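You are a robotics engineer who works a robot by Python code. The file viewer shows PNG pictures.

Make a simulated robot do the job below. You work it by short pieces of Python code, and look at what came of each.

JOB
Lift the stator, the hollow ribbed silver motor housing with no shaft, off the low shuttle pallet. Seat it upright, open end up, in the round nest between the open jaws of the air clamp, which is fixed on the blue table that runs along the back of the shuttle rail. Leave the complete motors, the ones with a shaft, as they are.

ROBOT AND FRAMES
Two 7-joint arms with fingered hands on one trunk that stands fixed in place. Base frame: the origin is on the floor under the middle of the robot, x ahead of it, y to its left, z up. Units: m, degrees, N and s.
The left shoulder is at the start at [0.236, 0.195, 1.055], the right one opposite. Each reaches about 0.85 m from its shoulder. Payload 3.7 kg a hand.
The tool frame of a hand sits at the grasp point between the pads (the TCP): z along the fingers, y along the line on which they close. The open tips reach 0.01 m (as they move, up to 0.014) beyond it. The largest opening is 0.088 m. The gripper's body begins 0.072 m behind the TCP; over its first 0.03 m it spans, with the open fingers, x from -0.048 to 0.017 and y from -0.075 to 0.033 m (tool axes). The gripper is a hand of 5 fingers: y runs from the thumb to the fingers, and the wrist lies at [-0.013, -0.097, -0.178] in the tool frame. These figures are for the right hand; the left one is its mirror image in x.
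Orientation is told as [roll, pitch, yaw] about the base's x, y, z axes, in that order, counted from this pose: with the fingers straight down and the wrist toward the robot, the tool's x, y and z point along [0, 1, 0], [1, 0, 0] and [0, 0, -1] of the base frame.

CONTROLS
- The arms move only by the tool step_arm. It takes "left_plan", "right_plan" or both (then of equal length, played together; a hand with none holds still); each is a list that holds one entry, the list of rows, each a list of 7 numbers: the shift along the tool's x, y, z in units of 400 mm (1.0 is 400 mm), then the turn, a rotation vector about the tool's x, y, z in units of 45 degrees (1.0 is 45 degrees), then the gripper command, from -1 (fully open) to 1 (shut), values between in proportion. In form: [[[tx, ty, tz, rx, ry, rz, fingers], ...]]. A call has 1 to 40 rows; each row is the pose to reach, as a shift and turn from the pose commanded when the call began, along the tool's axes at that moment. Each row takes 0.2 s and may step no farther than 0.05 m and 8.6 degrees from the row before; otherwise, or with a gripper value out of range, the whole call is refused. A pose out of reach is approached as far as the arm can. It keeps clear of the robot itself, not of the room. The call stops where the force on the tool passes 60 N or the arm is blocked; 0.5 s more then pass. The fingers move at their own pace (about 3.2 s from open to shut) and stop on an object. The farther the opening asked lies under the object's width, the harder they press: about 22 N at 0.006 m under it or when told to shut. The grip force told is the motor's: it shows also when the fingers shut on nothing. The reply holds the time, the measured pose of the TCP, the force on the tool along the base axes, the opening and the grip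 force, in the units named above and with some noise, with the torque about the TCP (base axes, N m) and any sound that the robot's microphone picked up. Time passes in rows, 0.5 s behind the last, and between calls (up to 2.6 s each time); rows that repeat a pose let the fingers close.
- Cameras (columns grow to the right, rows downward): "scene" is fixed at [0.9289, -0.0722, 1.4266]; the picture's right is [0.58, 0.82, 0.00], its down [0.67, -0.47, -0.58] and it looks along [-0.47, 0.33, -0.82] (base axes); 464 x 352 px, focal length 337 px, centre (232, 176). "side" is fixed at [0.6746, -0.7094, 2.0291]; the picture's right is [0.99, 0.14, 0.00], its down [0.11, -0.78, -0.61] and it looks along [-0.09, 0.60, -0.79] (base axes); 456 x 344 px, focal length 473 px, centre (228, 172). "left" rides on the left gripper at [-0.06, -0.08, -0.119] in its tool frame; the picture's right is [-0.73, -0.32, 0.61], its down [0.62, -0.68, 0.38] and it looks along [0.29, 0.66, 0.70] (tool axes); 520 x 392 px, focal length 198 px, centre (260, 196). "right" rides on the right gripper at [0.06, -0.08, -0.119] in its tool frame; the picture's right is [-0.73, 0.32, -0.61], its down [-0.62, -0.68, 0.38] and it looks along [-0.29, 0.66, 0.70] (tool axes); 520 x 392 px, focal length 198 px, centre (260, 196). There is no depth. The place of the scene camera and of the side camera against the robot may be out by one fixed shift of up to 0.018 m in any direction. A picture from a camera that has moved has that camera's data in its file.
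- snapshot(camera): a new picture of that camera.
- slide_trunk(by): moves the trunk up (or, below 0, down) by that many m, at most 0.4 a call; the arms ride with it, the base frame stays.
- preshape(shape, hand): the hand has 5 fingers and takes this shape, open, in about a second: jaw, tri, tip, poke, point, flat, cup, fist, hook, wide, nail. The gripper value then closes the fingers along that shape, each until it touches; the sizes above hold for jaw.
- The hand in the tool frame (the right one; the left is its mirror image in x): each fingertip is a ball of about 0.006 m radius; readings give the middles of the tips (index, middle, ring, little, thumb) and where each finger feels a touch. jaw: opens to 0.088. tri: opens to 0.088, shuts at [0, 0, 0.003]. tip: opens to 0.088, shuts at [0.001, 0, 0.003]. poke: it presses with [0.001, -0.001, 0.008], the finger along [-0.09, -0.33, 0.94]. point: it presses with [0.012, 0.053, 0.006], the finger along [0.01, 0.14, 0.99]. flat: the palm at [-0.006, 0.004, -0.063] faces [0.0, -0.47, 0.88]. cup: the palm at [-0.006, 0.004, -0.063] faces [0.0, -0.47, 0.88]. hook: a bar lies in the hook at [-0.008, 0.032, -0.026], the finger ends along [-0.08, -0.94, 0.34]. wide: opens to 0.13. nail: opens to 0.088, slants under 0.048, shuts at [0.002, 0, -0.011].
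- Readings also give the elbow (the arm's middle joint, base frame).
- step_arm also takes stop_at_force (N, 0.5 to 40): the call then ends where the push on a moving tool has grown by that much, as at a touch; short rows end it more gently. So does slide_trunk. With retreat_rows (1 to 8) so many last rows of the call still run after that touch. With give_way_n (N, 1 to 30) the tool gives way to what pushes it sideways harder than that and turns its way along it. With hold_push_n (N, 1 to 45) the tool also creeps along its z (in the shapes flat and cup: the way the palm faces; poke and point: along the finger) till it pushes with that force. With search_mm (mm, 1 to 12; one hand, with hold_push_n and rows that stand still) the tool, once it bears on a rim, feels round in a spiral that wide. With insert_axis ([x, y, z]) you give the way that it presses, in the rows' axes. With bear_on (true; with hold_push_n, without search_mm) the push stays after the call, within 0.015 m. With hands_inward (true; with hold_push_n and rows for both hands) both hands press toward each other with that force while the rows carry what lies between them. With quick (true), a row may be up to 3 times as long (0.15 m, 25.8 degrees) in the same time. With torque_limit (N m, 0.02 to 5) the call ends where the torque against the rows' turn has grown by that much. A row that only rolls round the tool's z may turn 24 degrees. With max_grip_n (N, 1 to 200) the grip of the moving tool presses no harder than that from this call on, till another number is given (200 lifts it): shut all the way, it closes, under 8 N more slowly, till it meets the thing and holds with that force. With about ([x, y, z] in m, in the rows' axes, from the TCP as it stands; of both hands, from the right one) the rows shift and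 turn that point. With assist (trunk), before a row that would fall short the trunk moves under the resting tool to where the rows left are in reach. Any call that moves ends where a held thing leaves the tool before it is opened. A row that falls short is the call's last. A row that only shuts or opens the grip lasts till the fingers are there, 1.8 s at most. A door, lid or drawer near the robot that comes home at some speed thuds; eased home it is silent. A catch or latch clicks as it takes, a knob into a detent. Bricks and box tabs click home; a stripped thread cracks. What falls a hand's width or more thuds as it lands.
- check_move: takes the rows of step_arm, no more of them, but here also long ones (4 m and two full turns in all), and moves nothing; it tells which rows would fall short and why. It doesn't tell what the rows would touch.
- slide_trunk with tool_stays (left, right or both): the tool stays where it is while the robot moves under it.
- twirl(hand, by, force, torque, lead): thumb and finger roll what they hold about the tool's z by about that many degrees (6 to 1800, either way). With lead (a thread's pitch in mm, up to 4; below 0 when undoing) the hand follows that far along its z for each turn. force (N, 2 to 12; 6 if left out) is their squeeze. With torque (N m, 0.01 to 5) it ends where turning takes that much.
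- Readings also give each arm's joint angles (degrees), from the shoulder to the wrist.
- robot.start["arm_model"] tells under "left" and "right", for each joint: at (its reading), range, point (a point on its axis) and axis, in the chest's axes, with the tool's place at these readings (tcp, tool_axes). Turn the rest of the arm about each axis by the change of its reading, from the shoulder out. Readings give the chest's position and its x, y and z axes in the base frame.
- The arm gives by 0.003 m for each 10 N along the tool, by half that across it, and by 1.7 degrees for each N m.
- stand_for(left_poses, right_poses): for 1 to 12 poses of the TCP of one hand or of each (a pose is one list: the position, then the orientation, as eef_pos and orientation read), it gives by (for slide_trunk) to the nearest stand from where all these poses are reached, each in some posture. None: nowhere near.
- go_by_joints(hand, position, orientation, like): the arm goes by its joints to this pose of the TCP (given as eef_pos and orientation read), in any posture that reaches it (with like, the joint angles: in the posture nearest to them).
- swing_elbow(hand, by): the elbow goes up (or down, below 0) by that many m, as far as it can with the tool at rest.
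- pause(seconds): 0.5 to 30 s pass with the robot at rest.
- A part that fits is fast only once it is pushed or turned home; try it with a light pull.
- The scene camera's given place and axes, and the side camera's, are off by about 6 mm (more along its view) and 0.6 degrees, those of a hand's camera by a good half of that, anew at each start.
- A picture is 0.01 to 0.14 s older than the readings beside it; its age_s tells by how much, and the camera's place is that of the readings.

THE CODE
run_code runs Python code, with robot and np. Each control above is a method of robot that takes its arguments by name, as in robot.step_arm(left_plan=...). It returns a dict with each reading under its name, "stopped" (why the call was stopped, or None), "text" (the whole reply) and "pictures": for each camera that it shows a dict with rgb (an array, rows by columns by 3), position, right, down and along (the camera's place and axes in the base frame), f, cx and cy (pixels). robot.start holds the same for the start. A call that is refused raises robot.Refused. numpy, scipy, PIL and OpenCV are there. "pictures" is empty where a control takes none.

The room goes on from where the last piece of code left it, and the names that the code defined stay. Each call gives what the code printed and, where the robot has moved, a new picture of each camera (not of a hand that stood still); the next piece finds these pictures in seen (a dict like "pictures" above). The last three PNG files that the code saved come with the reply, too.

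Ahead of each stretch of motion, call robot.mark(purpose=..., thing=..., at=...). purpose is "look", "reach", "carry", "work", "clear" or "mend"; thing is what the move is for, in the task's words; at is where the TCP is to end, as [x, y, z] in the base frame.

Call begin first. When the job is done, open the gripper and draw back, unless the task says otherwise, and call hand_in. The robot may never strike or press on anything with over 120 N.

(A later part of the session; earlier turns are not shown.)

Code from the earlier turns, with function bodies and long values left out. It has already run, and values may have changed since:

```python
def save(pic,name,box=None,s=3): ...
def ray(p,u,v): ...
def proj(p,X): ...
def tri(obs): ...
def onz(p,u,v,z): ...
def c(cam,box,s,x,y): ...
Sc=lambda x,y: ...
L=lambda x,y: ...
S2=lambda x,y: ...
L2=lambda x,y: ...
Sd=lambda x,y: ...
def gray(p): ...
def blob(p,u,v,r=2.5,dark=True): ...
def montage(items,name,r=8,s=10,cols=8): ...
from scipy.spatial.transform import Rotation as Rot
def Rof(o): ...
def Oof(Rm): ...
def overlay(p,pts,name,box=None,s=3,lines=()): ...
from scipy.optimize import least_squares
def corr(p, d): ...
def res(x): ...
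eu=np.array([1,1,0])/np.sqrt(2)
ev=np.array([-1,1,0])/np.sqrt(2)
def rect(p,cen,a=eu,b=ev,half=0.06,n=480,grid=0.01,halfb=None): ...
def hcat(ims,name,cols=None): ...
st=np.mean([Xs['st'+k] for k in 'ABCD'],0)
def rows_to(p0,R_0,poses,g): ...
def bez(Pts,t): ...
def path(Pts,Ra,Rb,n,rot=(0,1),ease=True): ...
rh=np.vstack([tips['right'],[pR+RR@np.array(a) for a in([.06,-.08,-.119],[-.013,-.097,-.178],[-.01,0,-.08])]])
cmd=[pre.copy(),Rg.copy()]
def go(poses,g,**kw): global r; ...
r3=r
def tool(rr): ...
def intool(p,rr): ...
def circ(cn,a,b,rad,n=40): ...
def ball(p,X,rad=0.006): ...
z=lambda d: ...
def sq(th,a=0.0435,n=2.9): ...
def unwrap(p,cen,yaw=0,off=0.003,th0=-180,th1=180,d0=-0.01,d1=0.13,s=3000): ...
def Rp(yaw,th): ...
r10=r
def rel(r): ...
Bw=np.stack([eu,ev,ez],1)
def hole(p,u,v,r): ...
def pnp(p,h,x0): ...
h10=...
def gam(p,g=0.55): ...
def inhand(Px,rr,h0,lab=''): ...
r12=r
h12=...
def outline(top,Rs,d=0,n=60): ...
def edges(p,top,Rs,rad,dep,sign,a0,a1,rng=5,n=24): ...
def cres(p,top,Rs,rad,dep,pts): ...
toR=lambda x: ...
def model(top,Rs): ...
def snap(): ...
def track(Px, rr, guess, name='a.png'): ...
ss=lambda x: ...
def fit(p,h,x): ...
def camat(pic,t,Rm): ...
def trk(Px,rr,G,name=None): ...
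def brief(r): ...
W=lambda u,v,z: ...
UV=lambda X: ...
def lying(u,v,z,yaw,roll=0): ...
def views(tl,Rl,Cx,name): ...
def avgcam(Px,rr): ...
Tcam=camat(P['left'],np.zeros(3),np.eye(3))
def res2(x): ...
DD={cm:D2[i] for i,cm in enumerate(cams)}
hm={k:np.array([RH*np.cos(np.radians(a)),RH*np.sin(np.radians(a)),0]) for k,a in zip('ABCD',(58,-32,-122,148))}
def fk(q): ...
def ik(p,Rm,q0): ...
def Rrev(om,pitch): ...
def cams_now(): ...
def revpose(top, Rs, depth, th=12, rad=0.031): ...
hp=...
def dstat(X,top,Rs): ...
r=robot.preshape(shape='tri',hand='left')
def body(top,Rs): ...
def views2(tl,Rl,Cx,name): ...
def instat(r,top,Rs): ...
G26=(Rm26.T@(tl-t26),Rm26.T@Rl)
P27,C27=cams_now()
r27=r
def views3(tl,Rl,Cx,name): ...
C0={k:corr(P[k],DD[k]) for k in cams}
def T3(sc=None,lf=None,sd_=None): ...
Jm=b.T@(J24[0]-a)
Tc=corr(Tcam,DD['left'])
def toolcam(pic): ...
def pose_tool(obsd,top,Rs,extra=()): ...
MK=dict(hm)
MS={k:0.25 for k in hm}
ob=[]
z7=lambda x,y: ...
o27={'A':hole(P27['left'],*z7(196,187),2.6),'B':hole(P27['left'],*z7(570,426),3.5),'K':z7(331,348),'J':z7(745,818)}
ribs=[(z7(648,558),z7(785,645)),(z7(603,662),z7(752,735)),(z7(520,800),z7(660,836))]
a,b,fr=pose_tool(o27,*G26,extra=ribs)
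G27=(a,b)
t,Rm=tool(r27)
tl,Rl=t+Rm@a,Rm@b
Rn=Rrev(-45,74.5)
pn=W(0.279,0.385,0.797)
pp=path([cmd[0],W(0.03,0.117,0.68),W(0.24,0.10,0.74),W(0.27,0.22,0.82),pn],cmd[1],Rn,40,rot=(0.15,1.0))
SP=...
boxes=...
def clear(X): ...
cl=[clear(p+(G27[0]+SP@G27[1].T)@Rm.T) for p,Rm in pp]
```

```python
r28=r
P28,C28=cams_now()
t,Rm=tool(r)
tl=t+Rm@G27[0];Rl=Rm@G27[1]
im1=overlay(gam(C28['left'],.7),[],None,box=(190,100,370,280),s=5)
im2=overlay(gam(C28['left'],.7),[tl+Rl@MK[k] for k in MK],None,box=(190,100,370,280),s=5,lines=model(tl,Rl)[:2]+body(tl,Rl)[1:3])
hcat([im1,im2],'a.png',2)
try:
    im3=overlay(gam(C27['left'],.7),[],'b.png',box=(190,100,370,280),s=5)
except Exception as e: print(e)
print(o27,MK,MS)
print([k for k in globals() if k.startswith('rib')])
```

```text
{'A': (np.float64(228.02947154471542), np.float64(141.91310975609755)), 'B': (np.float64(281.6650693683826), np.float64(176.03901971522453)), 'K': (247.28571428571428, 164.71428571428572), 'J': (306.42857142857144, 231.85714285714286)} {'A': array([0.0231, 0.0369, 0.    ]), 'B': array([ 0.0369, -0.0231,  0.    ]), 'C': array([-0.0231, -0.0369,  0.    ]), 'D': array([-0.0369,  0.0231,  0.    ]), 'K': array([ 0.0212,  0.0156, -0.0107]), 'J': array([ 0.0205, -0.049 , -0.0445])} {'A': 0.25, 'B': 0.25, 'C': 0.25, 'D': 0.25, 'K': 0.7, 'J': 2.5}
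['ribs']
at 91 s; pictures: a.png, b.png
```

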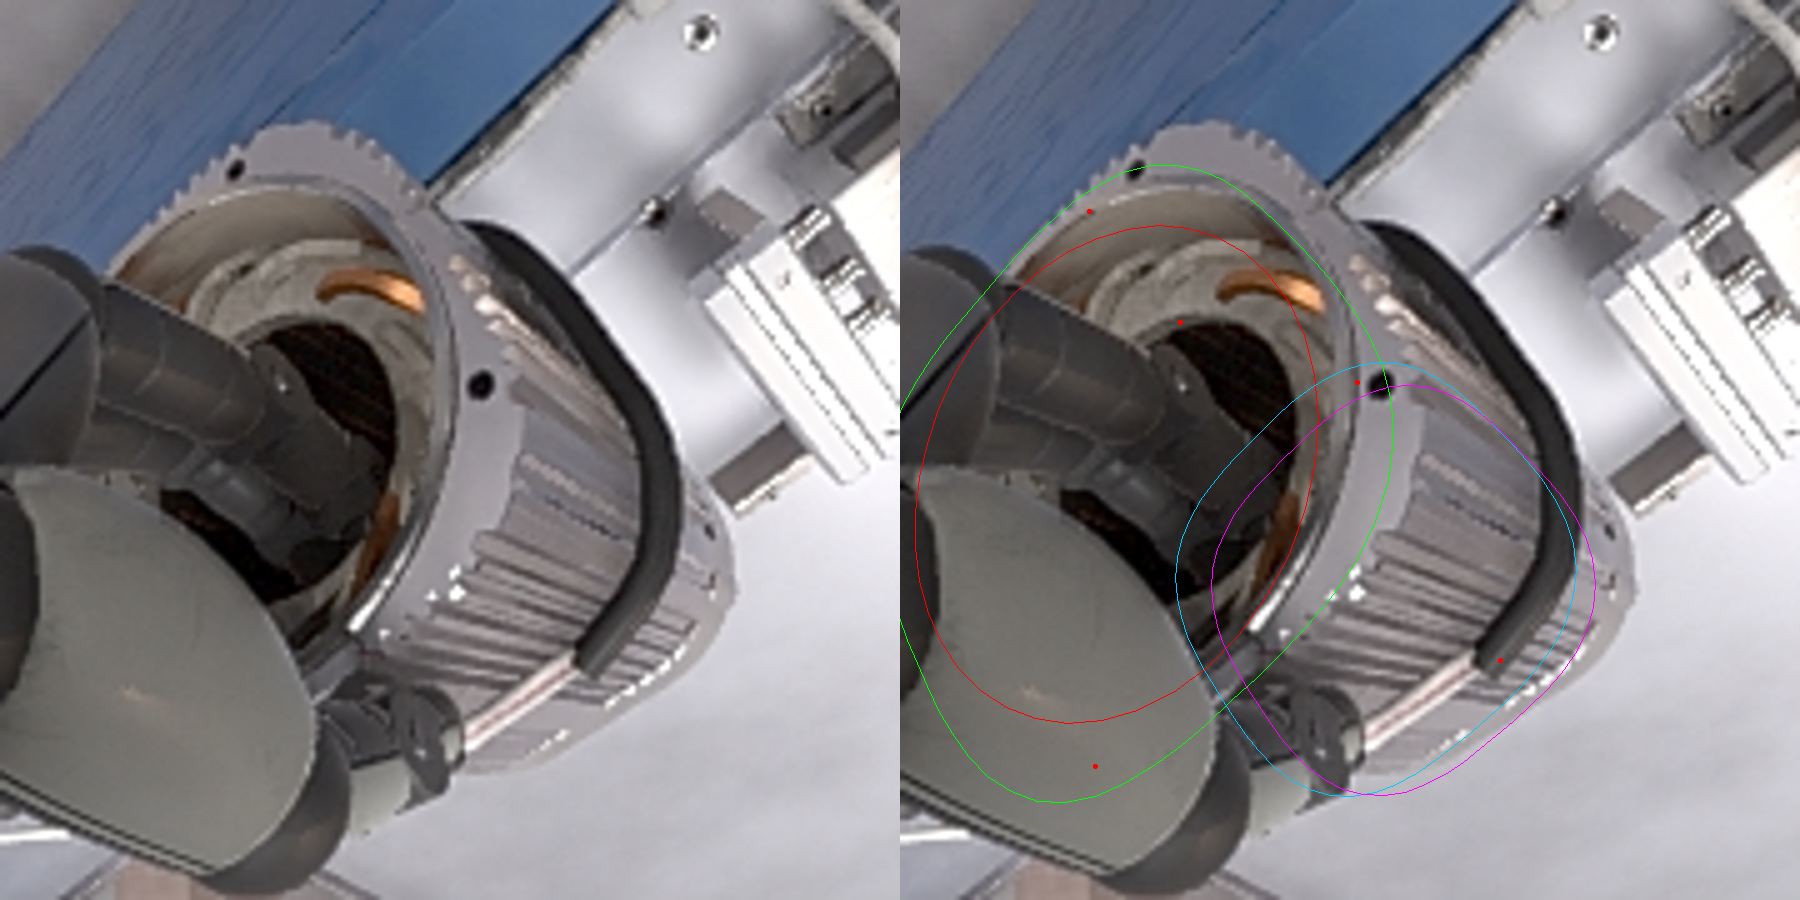

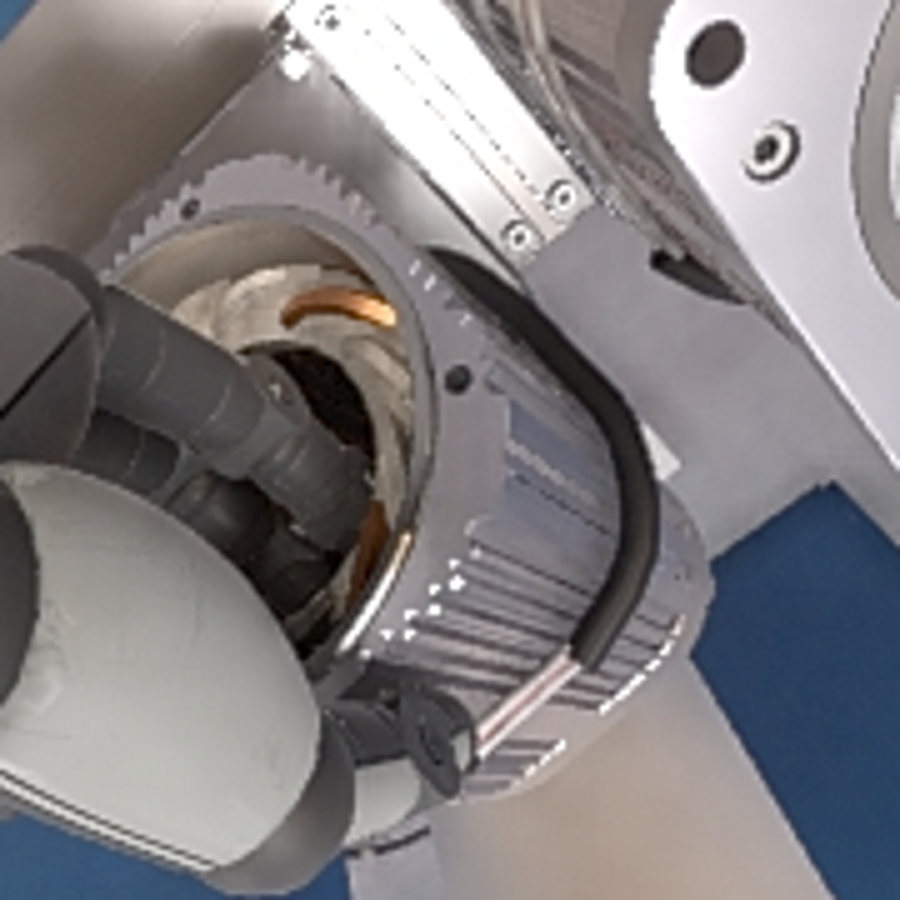

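```python
print(ribs)
px=lambda x,y:(190+x/5,100+y/5)
A_=hole(P28['left'],*px(237,168),3);B_=hole(P28['left'],*px(481,385),4)
print(A_,B_)
o28={'A':tuple(A_[:2]),'B':tuple(B_[:2]),'K':px(322,296),'J':px(588,668)}
ribs28=[(px(478,557),px(612,588)),(px(486,536),px(622,574))]
for ex in ((),ribs28):
    tp_,Rs_,res=pose_tool(o28,G27[0],G27[1],extra=ex)
    t,Rm=tool(r);tl=t+Rm@tp_;Rl=Rm@Rs_
    print(res.round(1));print('top',UV(tl).round(4),'gamma',np.degrees(np.arccos(Rl[2,2])),'az',np.degrees(np.arctan2(Rl[1,2],Rl[0,2])),'roll',np.degrees(np.arctan2(Rl[2,0],-Rl[2,1])))
    instat(r,tl,Rl)
    print('COM rel TCP',UV(tl-0.057*Rl[:,2])-UV(t))
G28=(tp_,Rs_)
ims=[]
tp=t+np.array(r['left_fingertips'])@Rm.T
for cm,hw in(('scene',45),('side',45)):
    u,v=proj(C28[cm],tl-0.05*Rl[:,2]).astype(int);ims.append(overlay(gam(C28[cm],.85),tp,None,box=(u-hw,v-hw,u+hw,v+hw),s=10,lines=body(tl,Rl)))
ims.append(overlay(gam(C28['left'],.7),[tl+Rl@MK[k] for k in MK],None,box=(190,100,370,280),s=5,lines=model(tl,Rl)[:2]+body(tl,Rl)[1:3]))
ims.append(overlay(gam(C28['right'],.8),[],None,s=2,lines=body(tl,Rl)).resize((900,678)))
hcat(ims,'a.png',2)
M=np.array(r['left_moment']);print('com from moment',np.array([M[1],-M[0],0])/16.1@np.array([eu,ev]).T)
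```

```text
[((292.57142857142856, 194.71428571428572), (312.1428571428571, 207.14285714285714)), ((286.1428571428571, 209.57142857142856), (307.42857142857144, 220.0)), ((274.2857142857143, 229.28571428571428), (294.2857142857143, 234.42857142857144))]
(np.float64(237.18939621869475), np.float64(134.17572479029522)) (np.float64(286.2298184156265), np.float64(177.12468128505864))
[ 0.4  0.1  0.   0.1 -1.5 -0.5  1.  -0.2]
top [0.2739 0.349  0.7743] gamma 63.40880676574181 az -45.229134254982014 roll 2.220255872917339
TCP [-0.0023, -0.0384, -0.0232] tips [[0.0047, -0.0199, -0.0305], [-0.0078, -0.0195, -0.031], [-0.024, -0.0319, 0.0313], [-0.0332, -0.0329, 0.0363], [-0.0023, -0.0484, -0.0215]]
touch [[0.0042, -0.0233, -0.0302], [-0.0077, -0.0224, -0.0314], None, None, [-0.0034, -0.0441, -0.0223]]
raw [[-0.0077, 0.0193, 0.0037], [0.0048, 0.0202, 0.004], [0.0213, -0.0032, -0.0549], [0.0306, -0.0048, -0.0597], [0.0003, -0.0101, 0.0002]] [[-0.0071, 0.0159, 0.004], [0.0048, 0.0175, 0.0049], None, None, [0.0013, -0.0057, 0.0002]]
COM rel TCP [-0.0038  0.0131 -0.0494]
[ 0.   0.2 -0.1  0.4 -0.3 -1.5  2.  -1.9 -0.7 -0.4]
top [0.2742 0.3517 0.7716] gamma 61.781205514367855 az -40.81447381342401 roll 4.313528353610425
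TCP [-0.0032, -0.0402, -0.0181] tips [[0.0033, -0.022, -0.0264], [-0.0093, -0.0216, -0.0261], [-0.0212, -0.032, 0.0375], [-0.0301, -0.0328, 0.0431], [-0.003, -0.0501, -0.016]]
touch [[0.0028, -0.0254, -0.0259], [-0.0092, -0.0245, -0.0264], None, None, [-0.0043, -0.0459, -0.0169]]
raw [[-0.0077, 0.0193, 0.0037], [0.0048, 0.0202, 0.004], [0.0213, -0.0032, -0.0549], [0.0306, -0.0048, -0.0597], [0.0003, -0.0101, 0.0002]] [[-0.0071, 0.0159, 0.004], [0.0048, 0.0175, 0.0049], None, None, [0.0013, -0.0057, 0.0002]]
COM rel TCP [-0.0074  0.0149 -0.0535]
com from moment [-0.004   0.0145]
at 91 s; pictures: a.png
```

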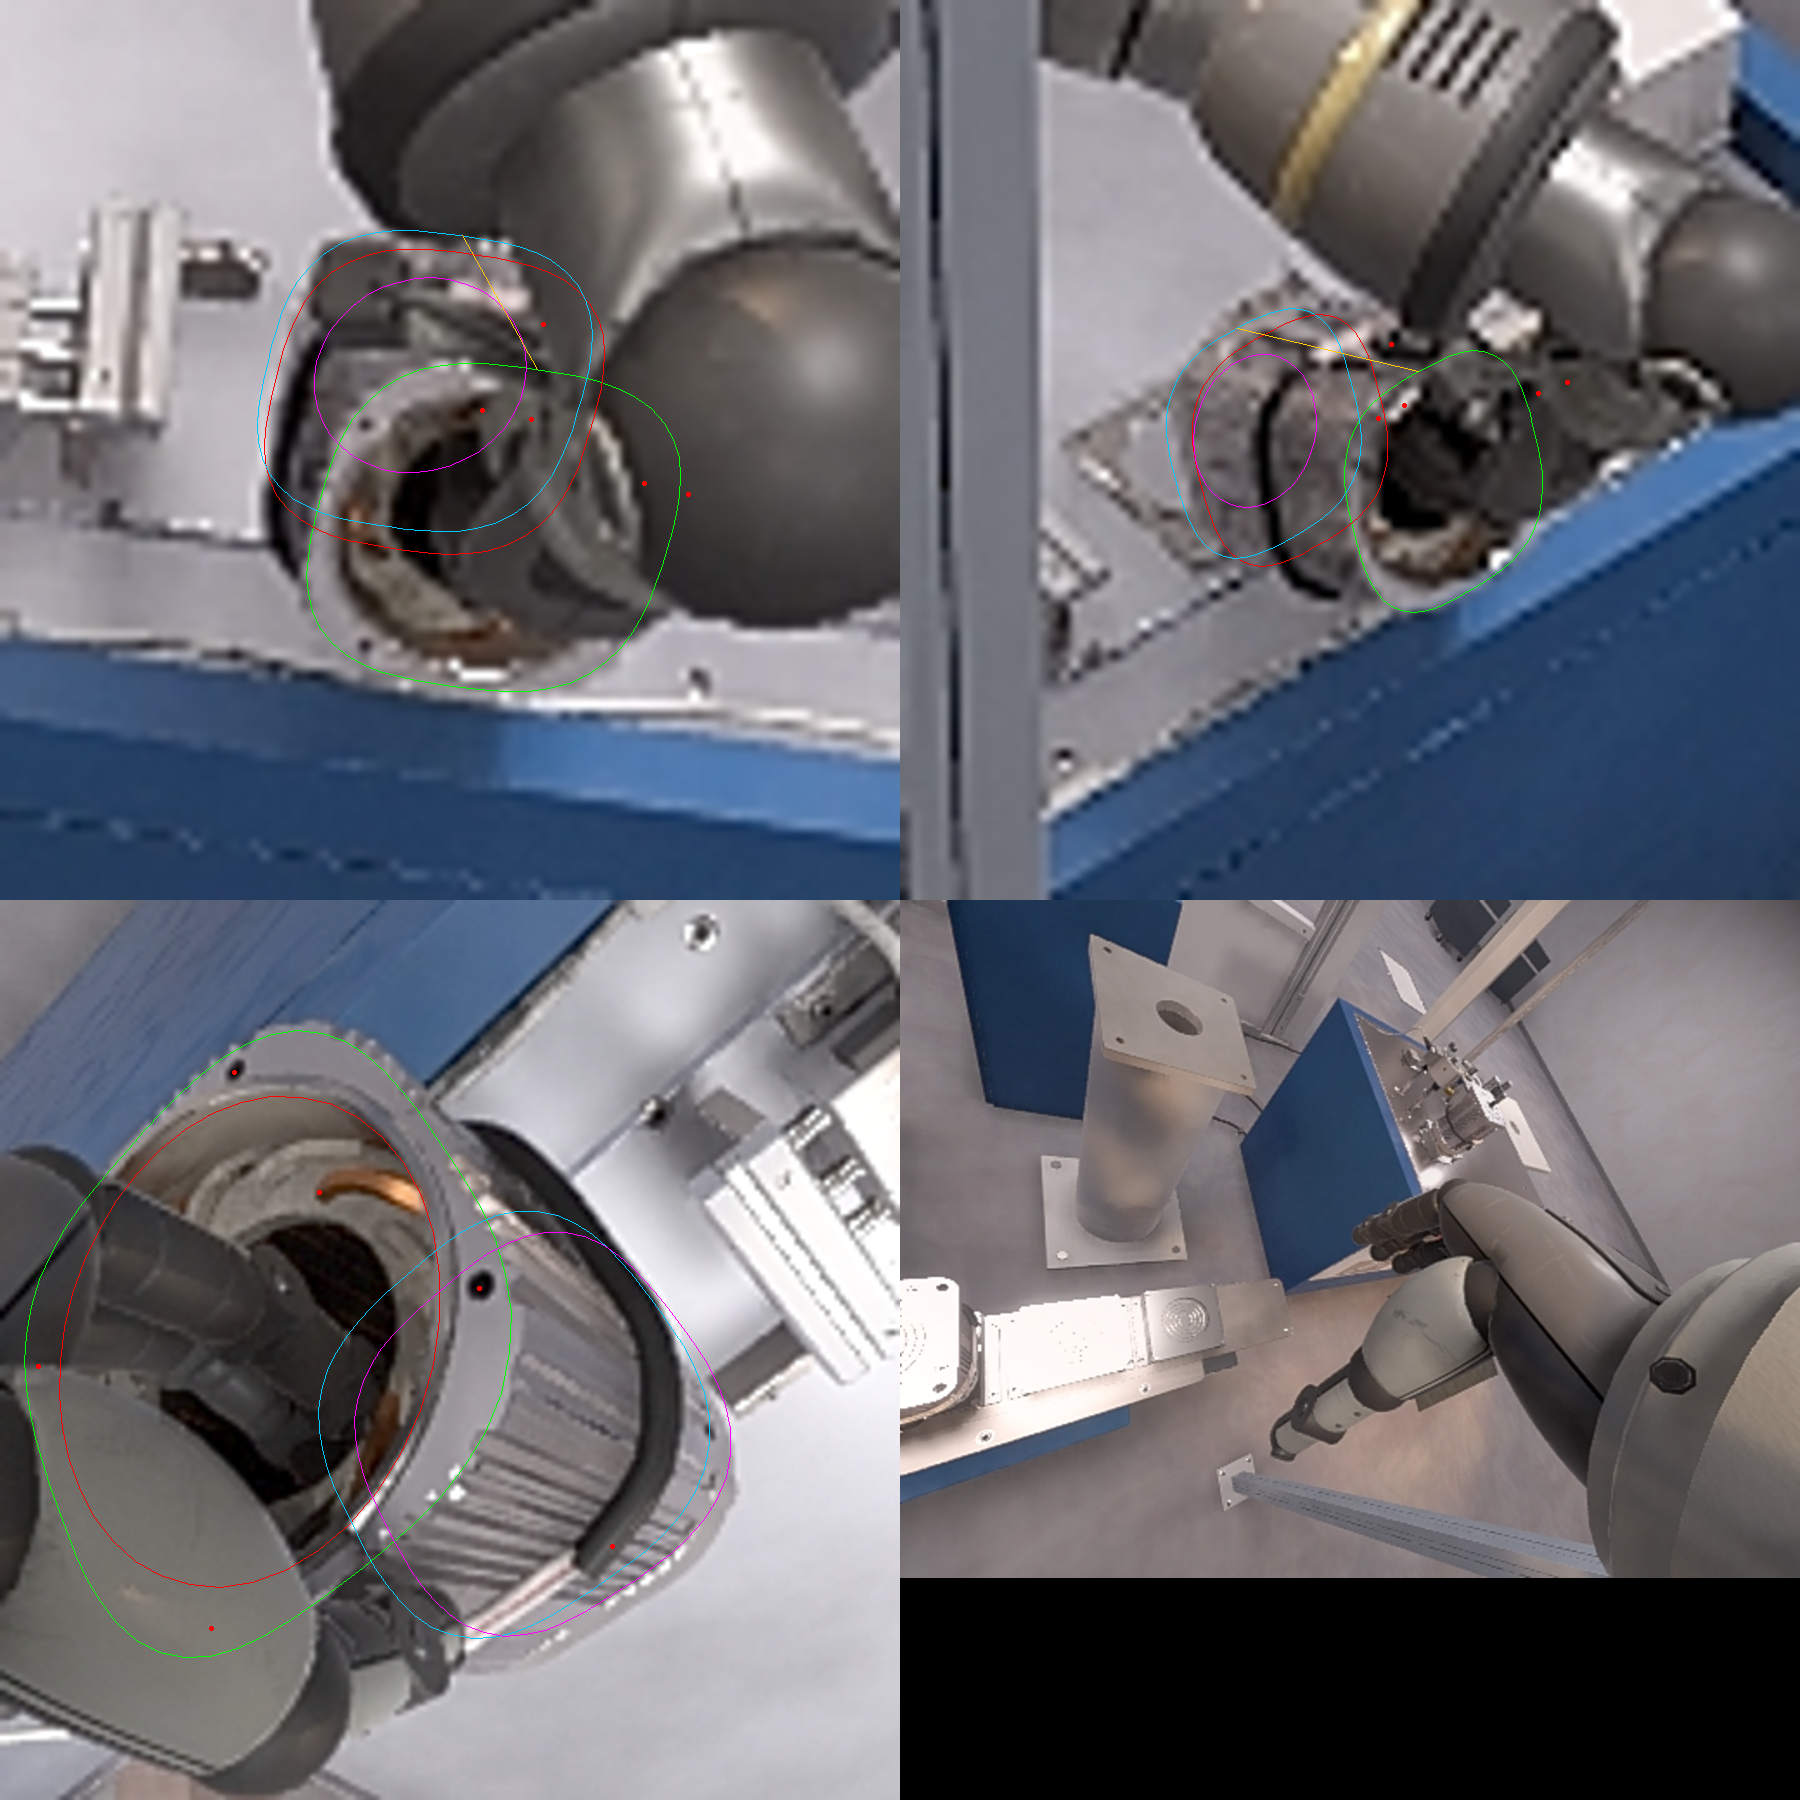

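```python
tp_,Rs_,res=pose_tool(o28,G27[0],G27[1]);G28=(tp_,Rs_)
t,Rm=tool(r);tl=t+Rm@tp_;Rl=Rm@Rs_
ims=[]
for cm,hw in(('scene',45),('side',45)):
    u,v=proj(C28[cm],tl-0.05*Rl[:,2]).astype(int);ims.append(overlay(gam(C28[cm],.85),[tl+Rl@MK[k] for k in 'ABCD'],None,box=(u-hw,v-hw,u+hw,v+hw),s=10,lines=body(tl,Rl)))
    print(cm,u-hw,v-hw,[proj(C28[cm],tl+Rl@MK[k]).round(2) for k in 'ABCD'])
ims.append(overlay(gam(C28['left'],.7),[tl+Rl@MK[k] for k in MK],None,box=(190,100,370,280),s=5,lines=model(tl,Rl)[:2]+body(tl,Rl)[1:3]))
hcat(ims,'a.png',2)
cen=W(0.33,0.47,0.642)
hcat([rect(C0['scene'],cen,half=0.12,n=900),rect(C28['left'],cen,half=0.12,n=900),rect(C0['side'],cen,half=0.12,n=900),rect(C0['left'],cen,half=0.12,n=900)],'b.png',2)
```

```text
scene 287 105 [array([321.46, 169.68]), array([321.71, 147.32]), array([347.77, 146.32]), array([346.68, 169.02])]
side 209 81 [array([260.03, 140.97]), array([253.49, 127.65]), array([266.01, 117.25]), array([272.24, 130.65])]
at 91 s; pictures: a.png, b.png
```

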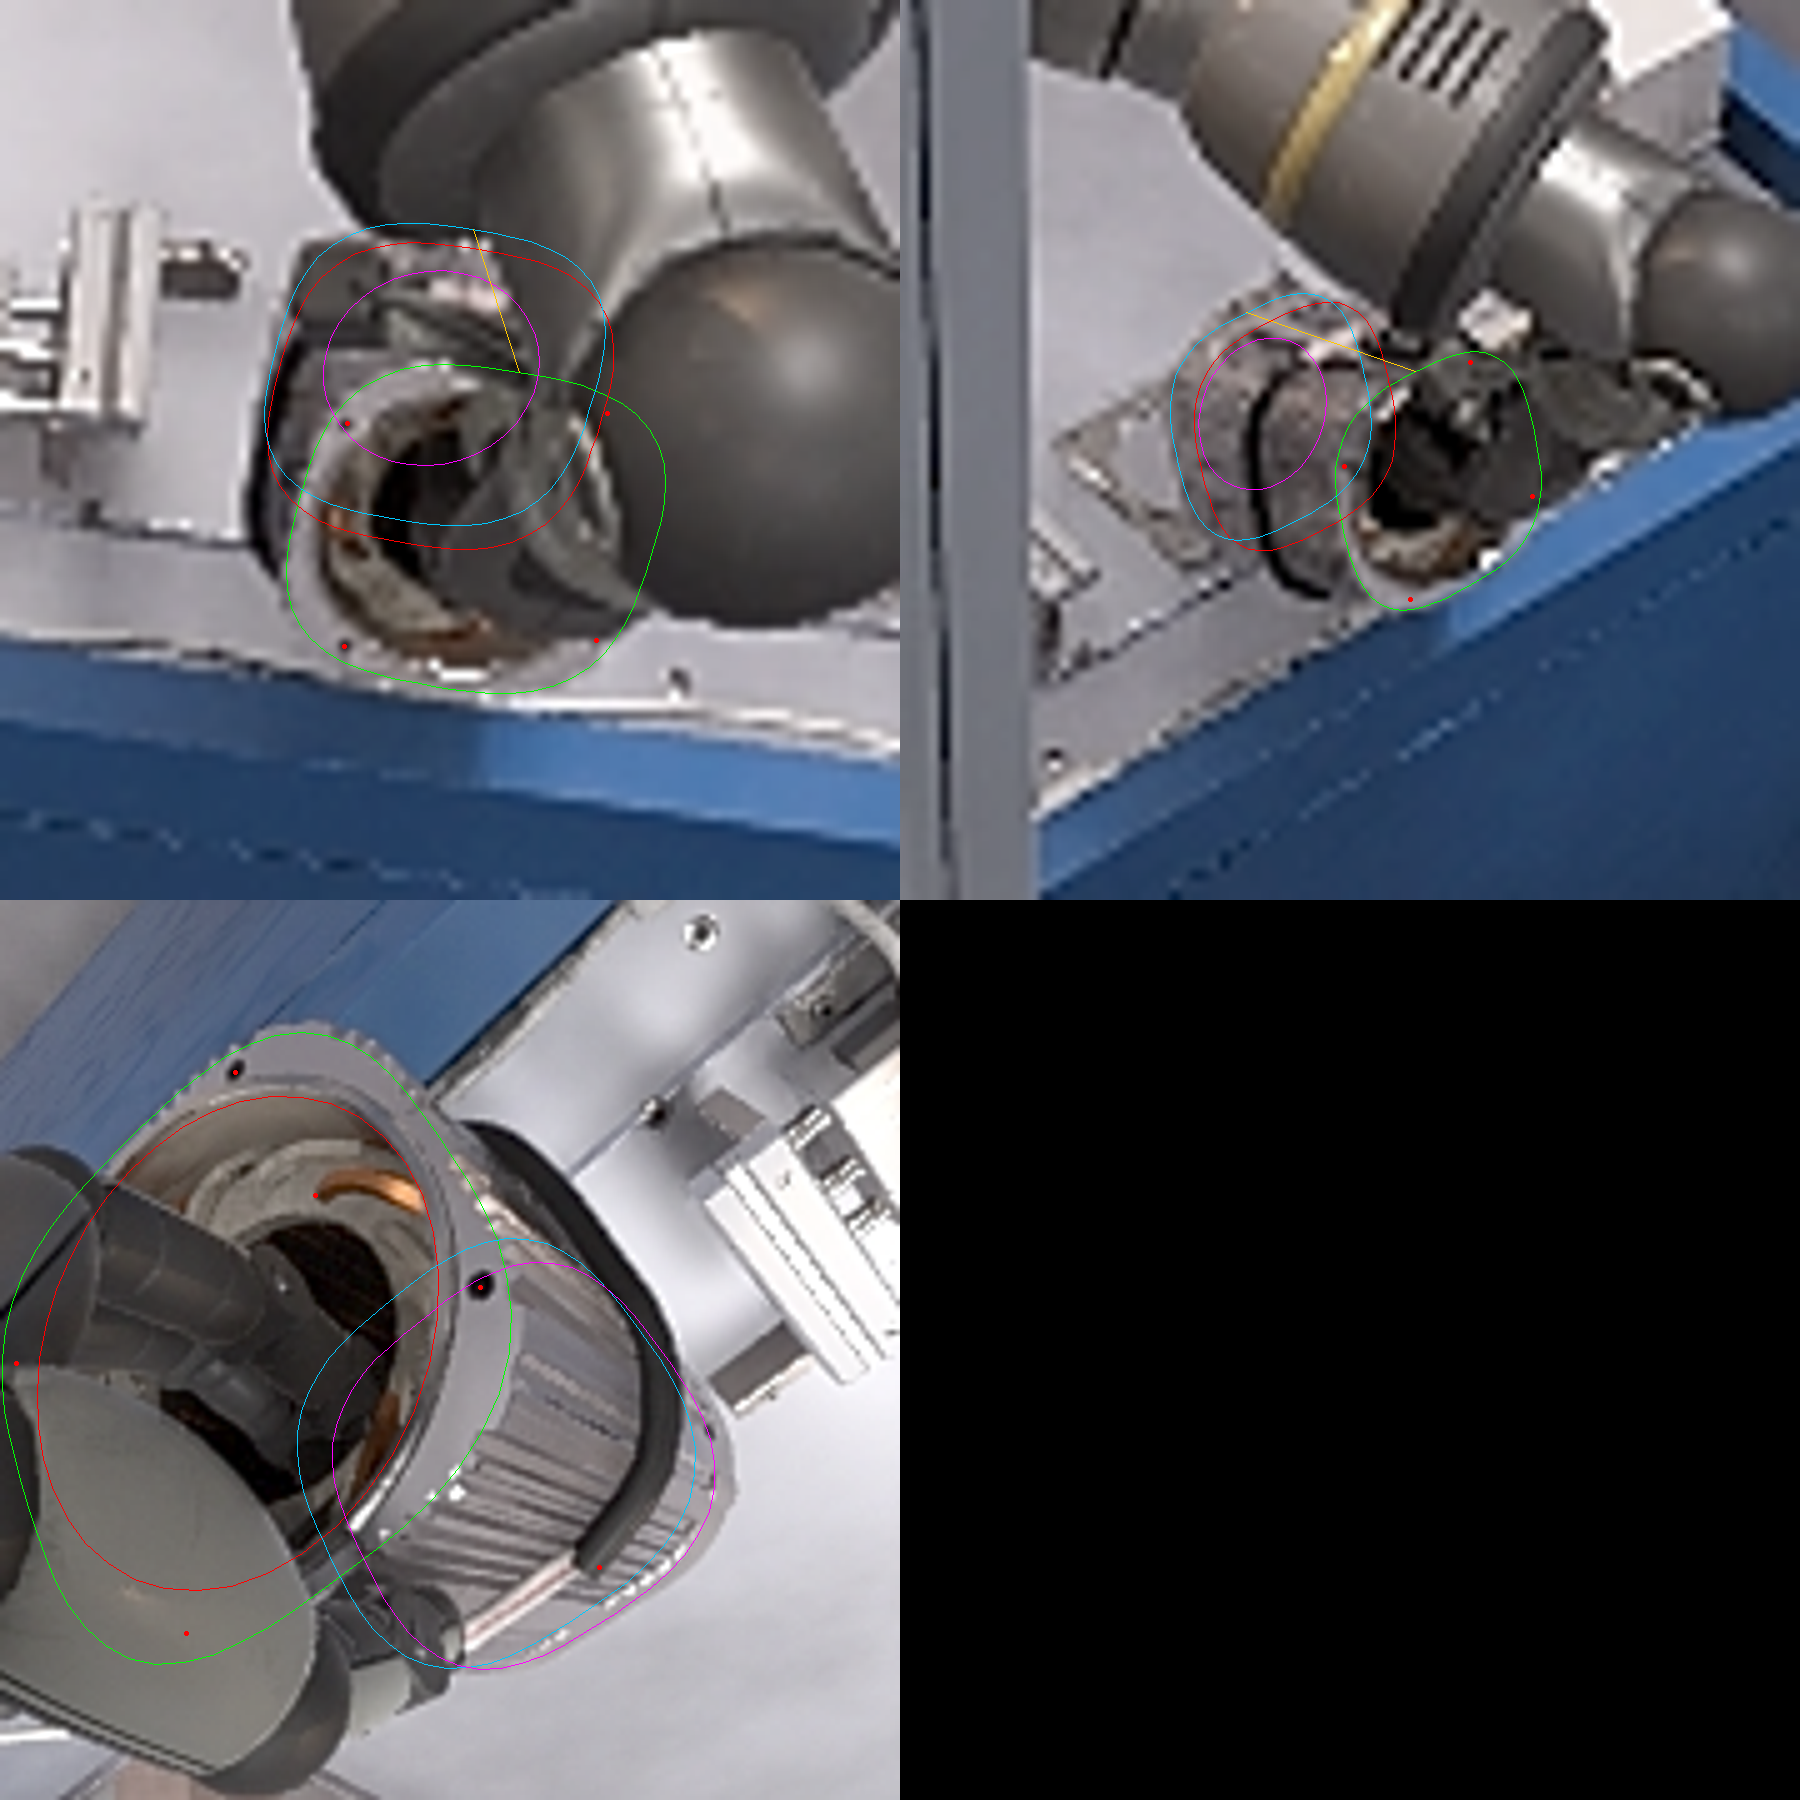

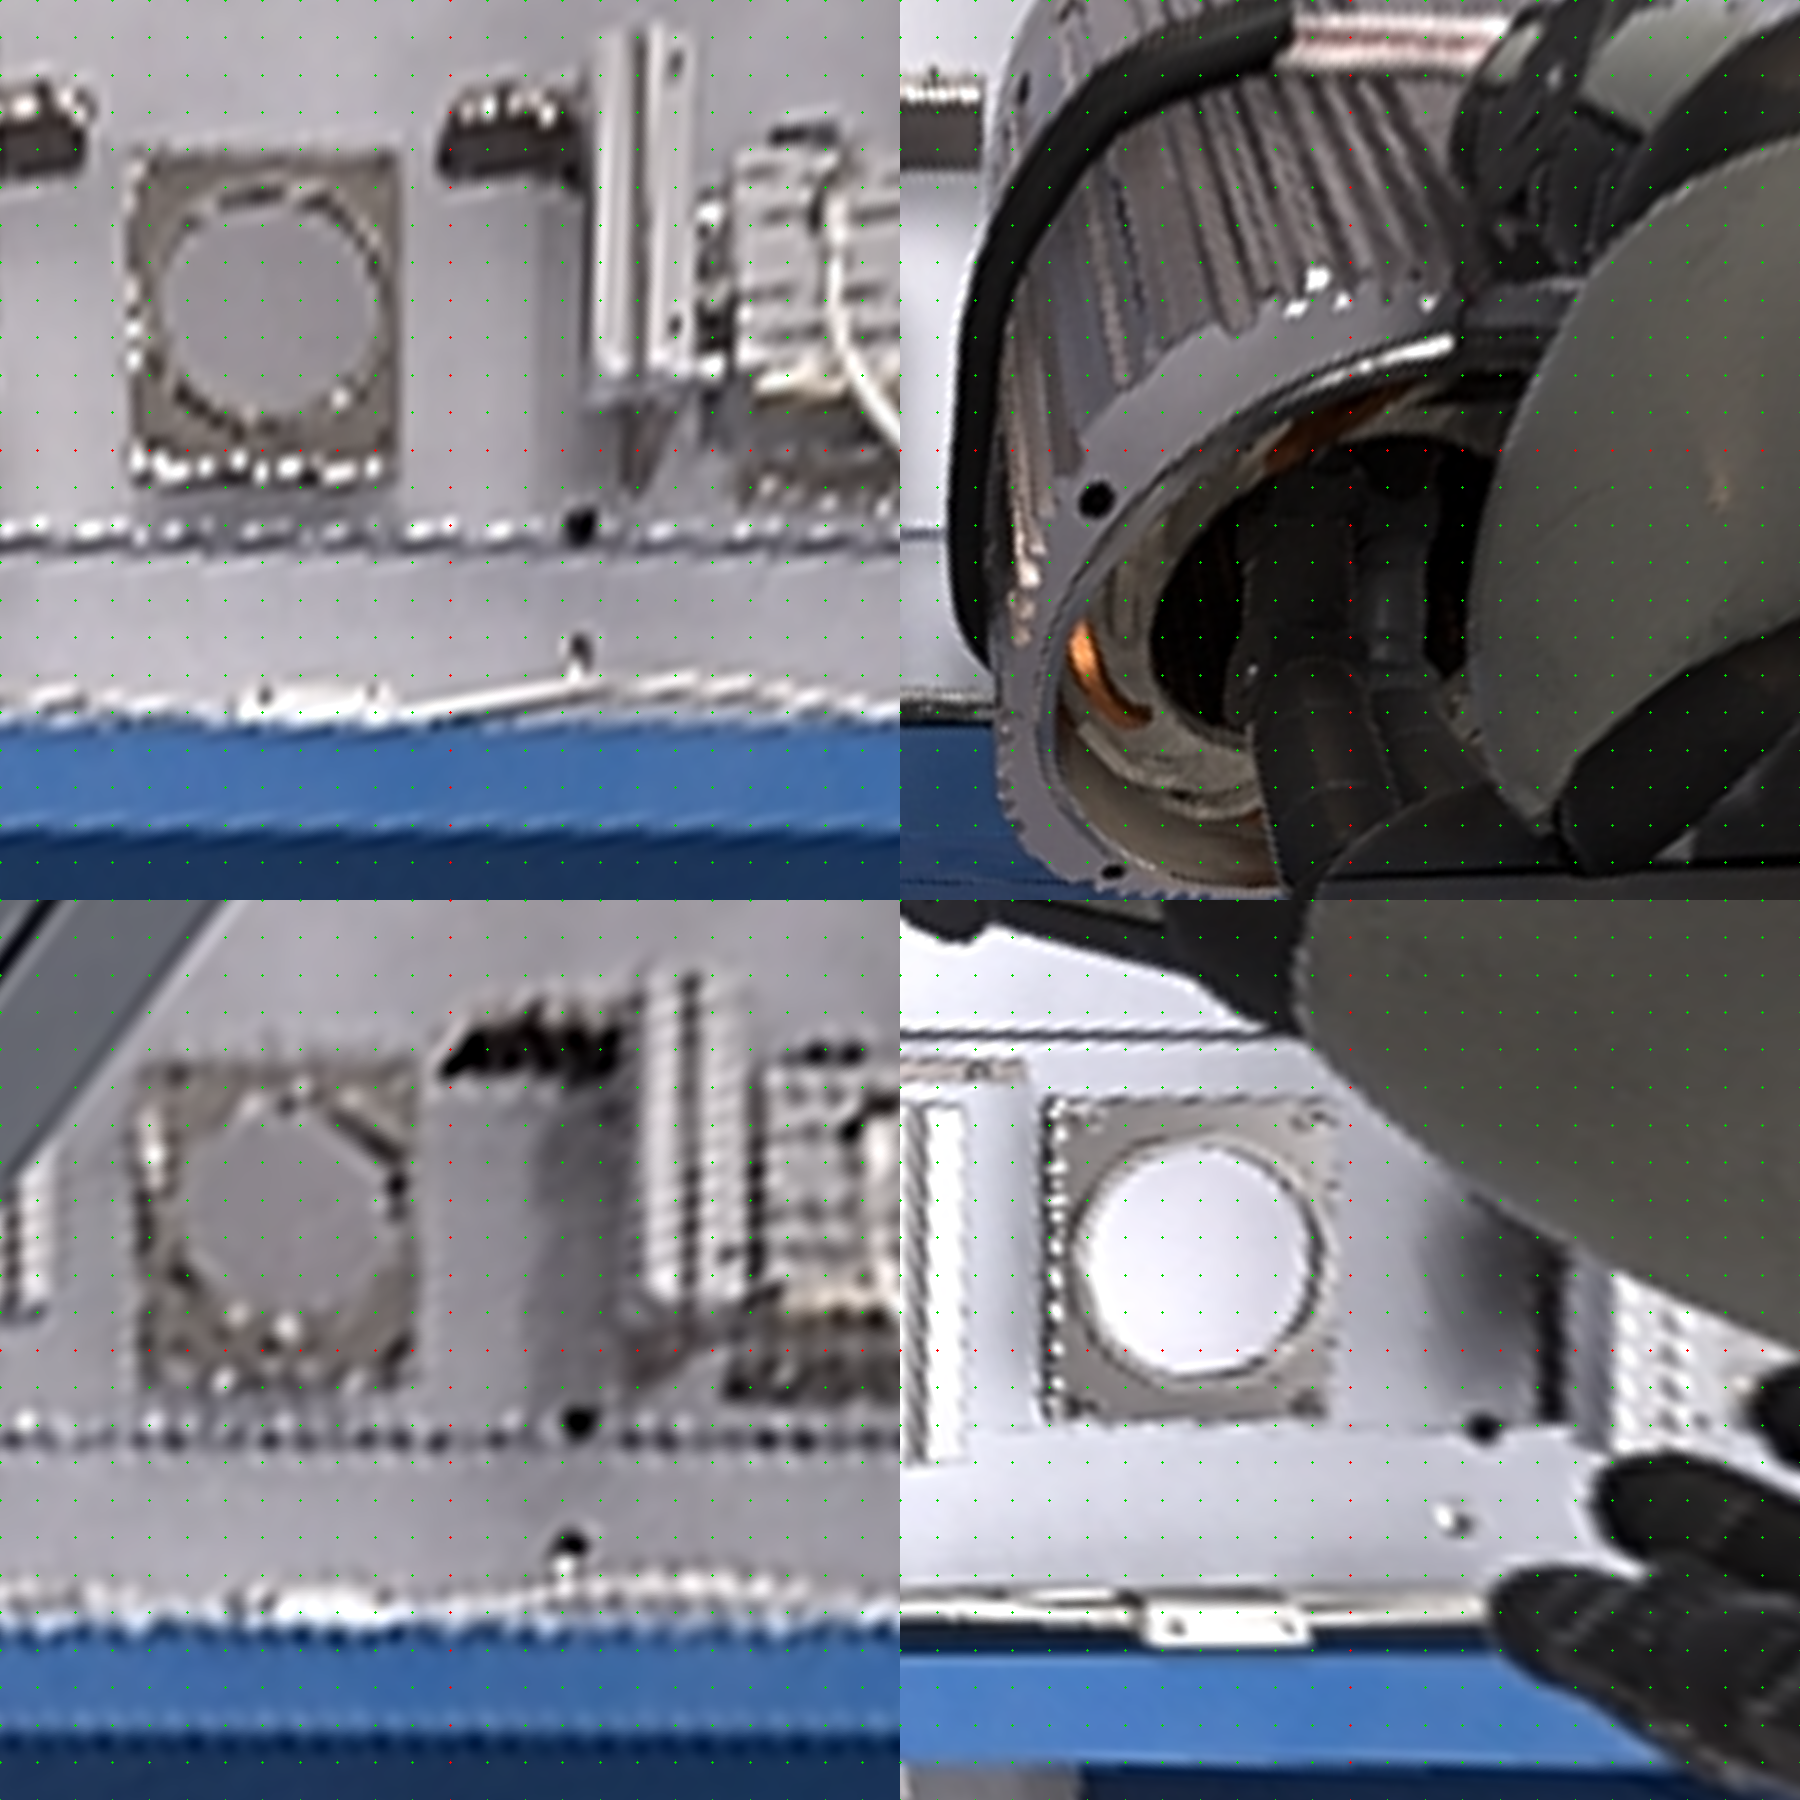

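```python
cen=W(0.22,0.48,0.642)
hcat([rect(C0['scene'],cen,half=0.11,n=880),rect(gam(C28['left'],1.3),cen,half=0.11,n=880),rect(C0['side'],cen,half=0.11,n=880),rect(gam(C0['left'],1.3),cen,half=0.11,n=880)],'a.png',2)
for k,c in (('l0',C0['left']),('l28',C28['left']),('scene',C0['scene']),('side',C0['side'])): print(k,UV(np.array(c['position'])).round(3),proj(c,W(0.28,0.4976,0.652)).round(1))
u,v=proj(C0['left'],W(0.25,0.48,0.652)).astype(int)
overlay(gam(C0['left'],1.3),[],'b.png',box=(u-70,v-60,u+70,v+60),s=10);print(u-70,v-60)
overlay(gam(C28['left'],1.3),[],'c.png',box=(280,70,430,220),s=8)
```

```text
l0 [0.018 0.553 1.   ] [275.3 228.6]
l28 [0.221 0.294 0.902] [295.1 202.1]
scene [ 0.115 -0.212  1.433] [326.5 146. ]
side [-0.519 -0.481  2.022] [238.  127.2]
218 162
at 91 s; pictures: a.png, b.png, c.png
```

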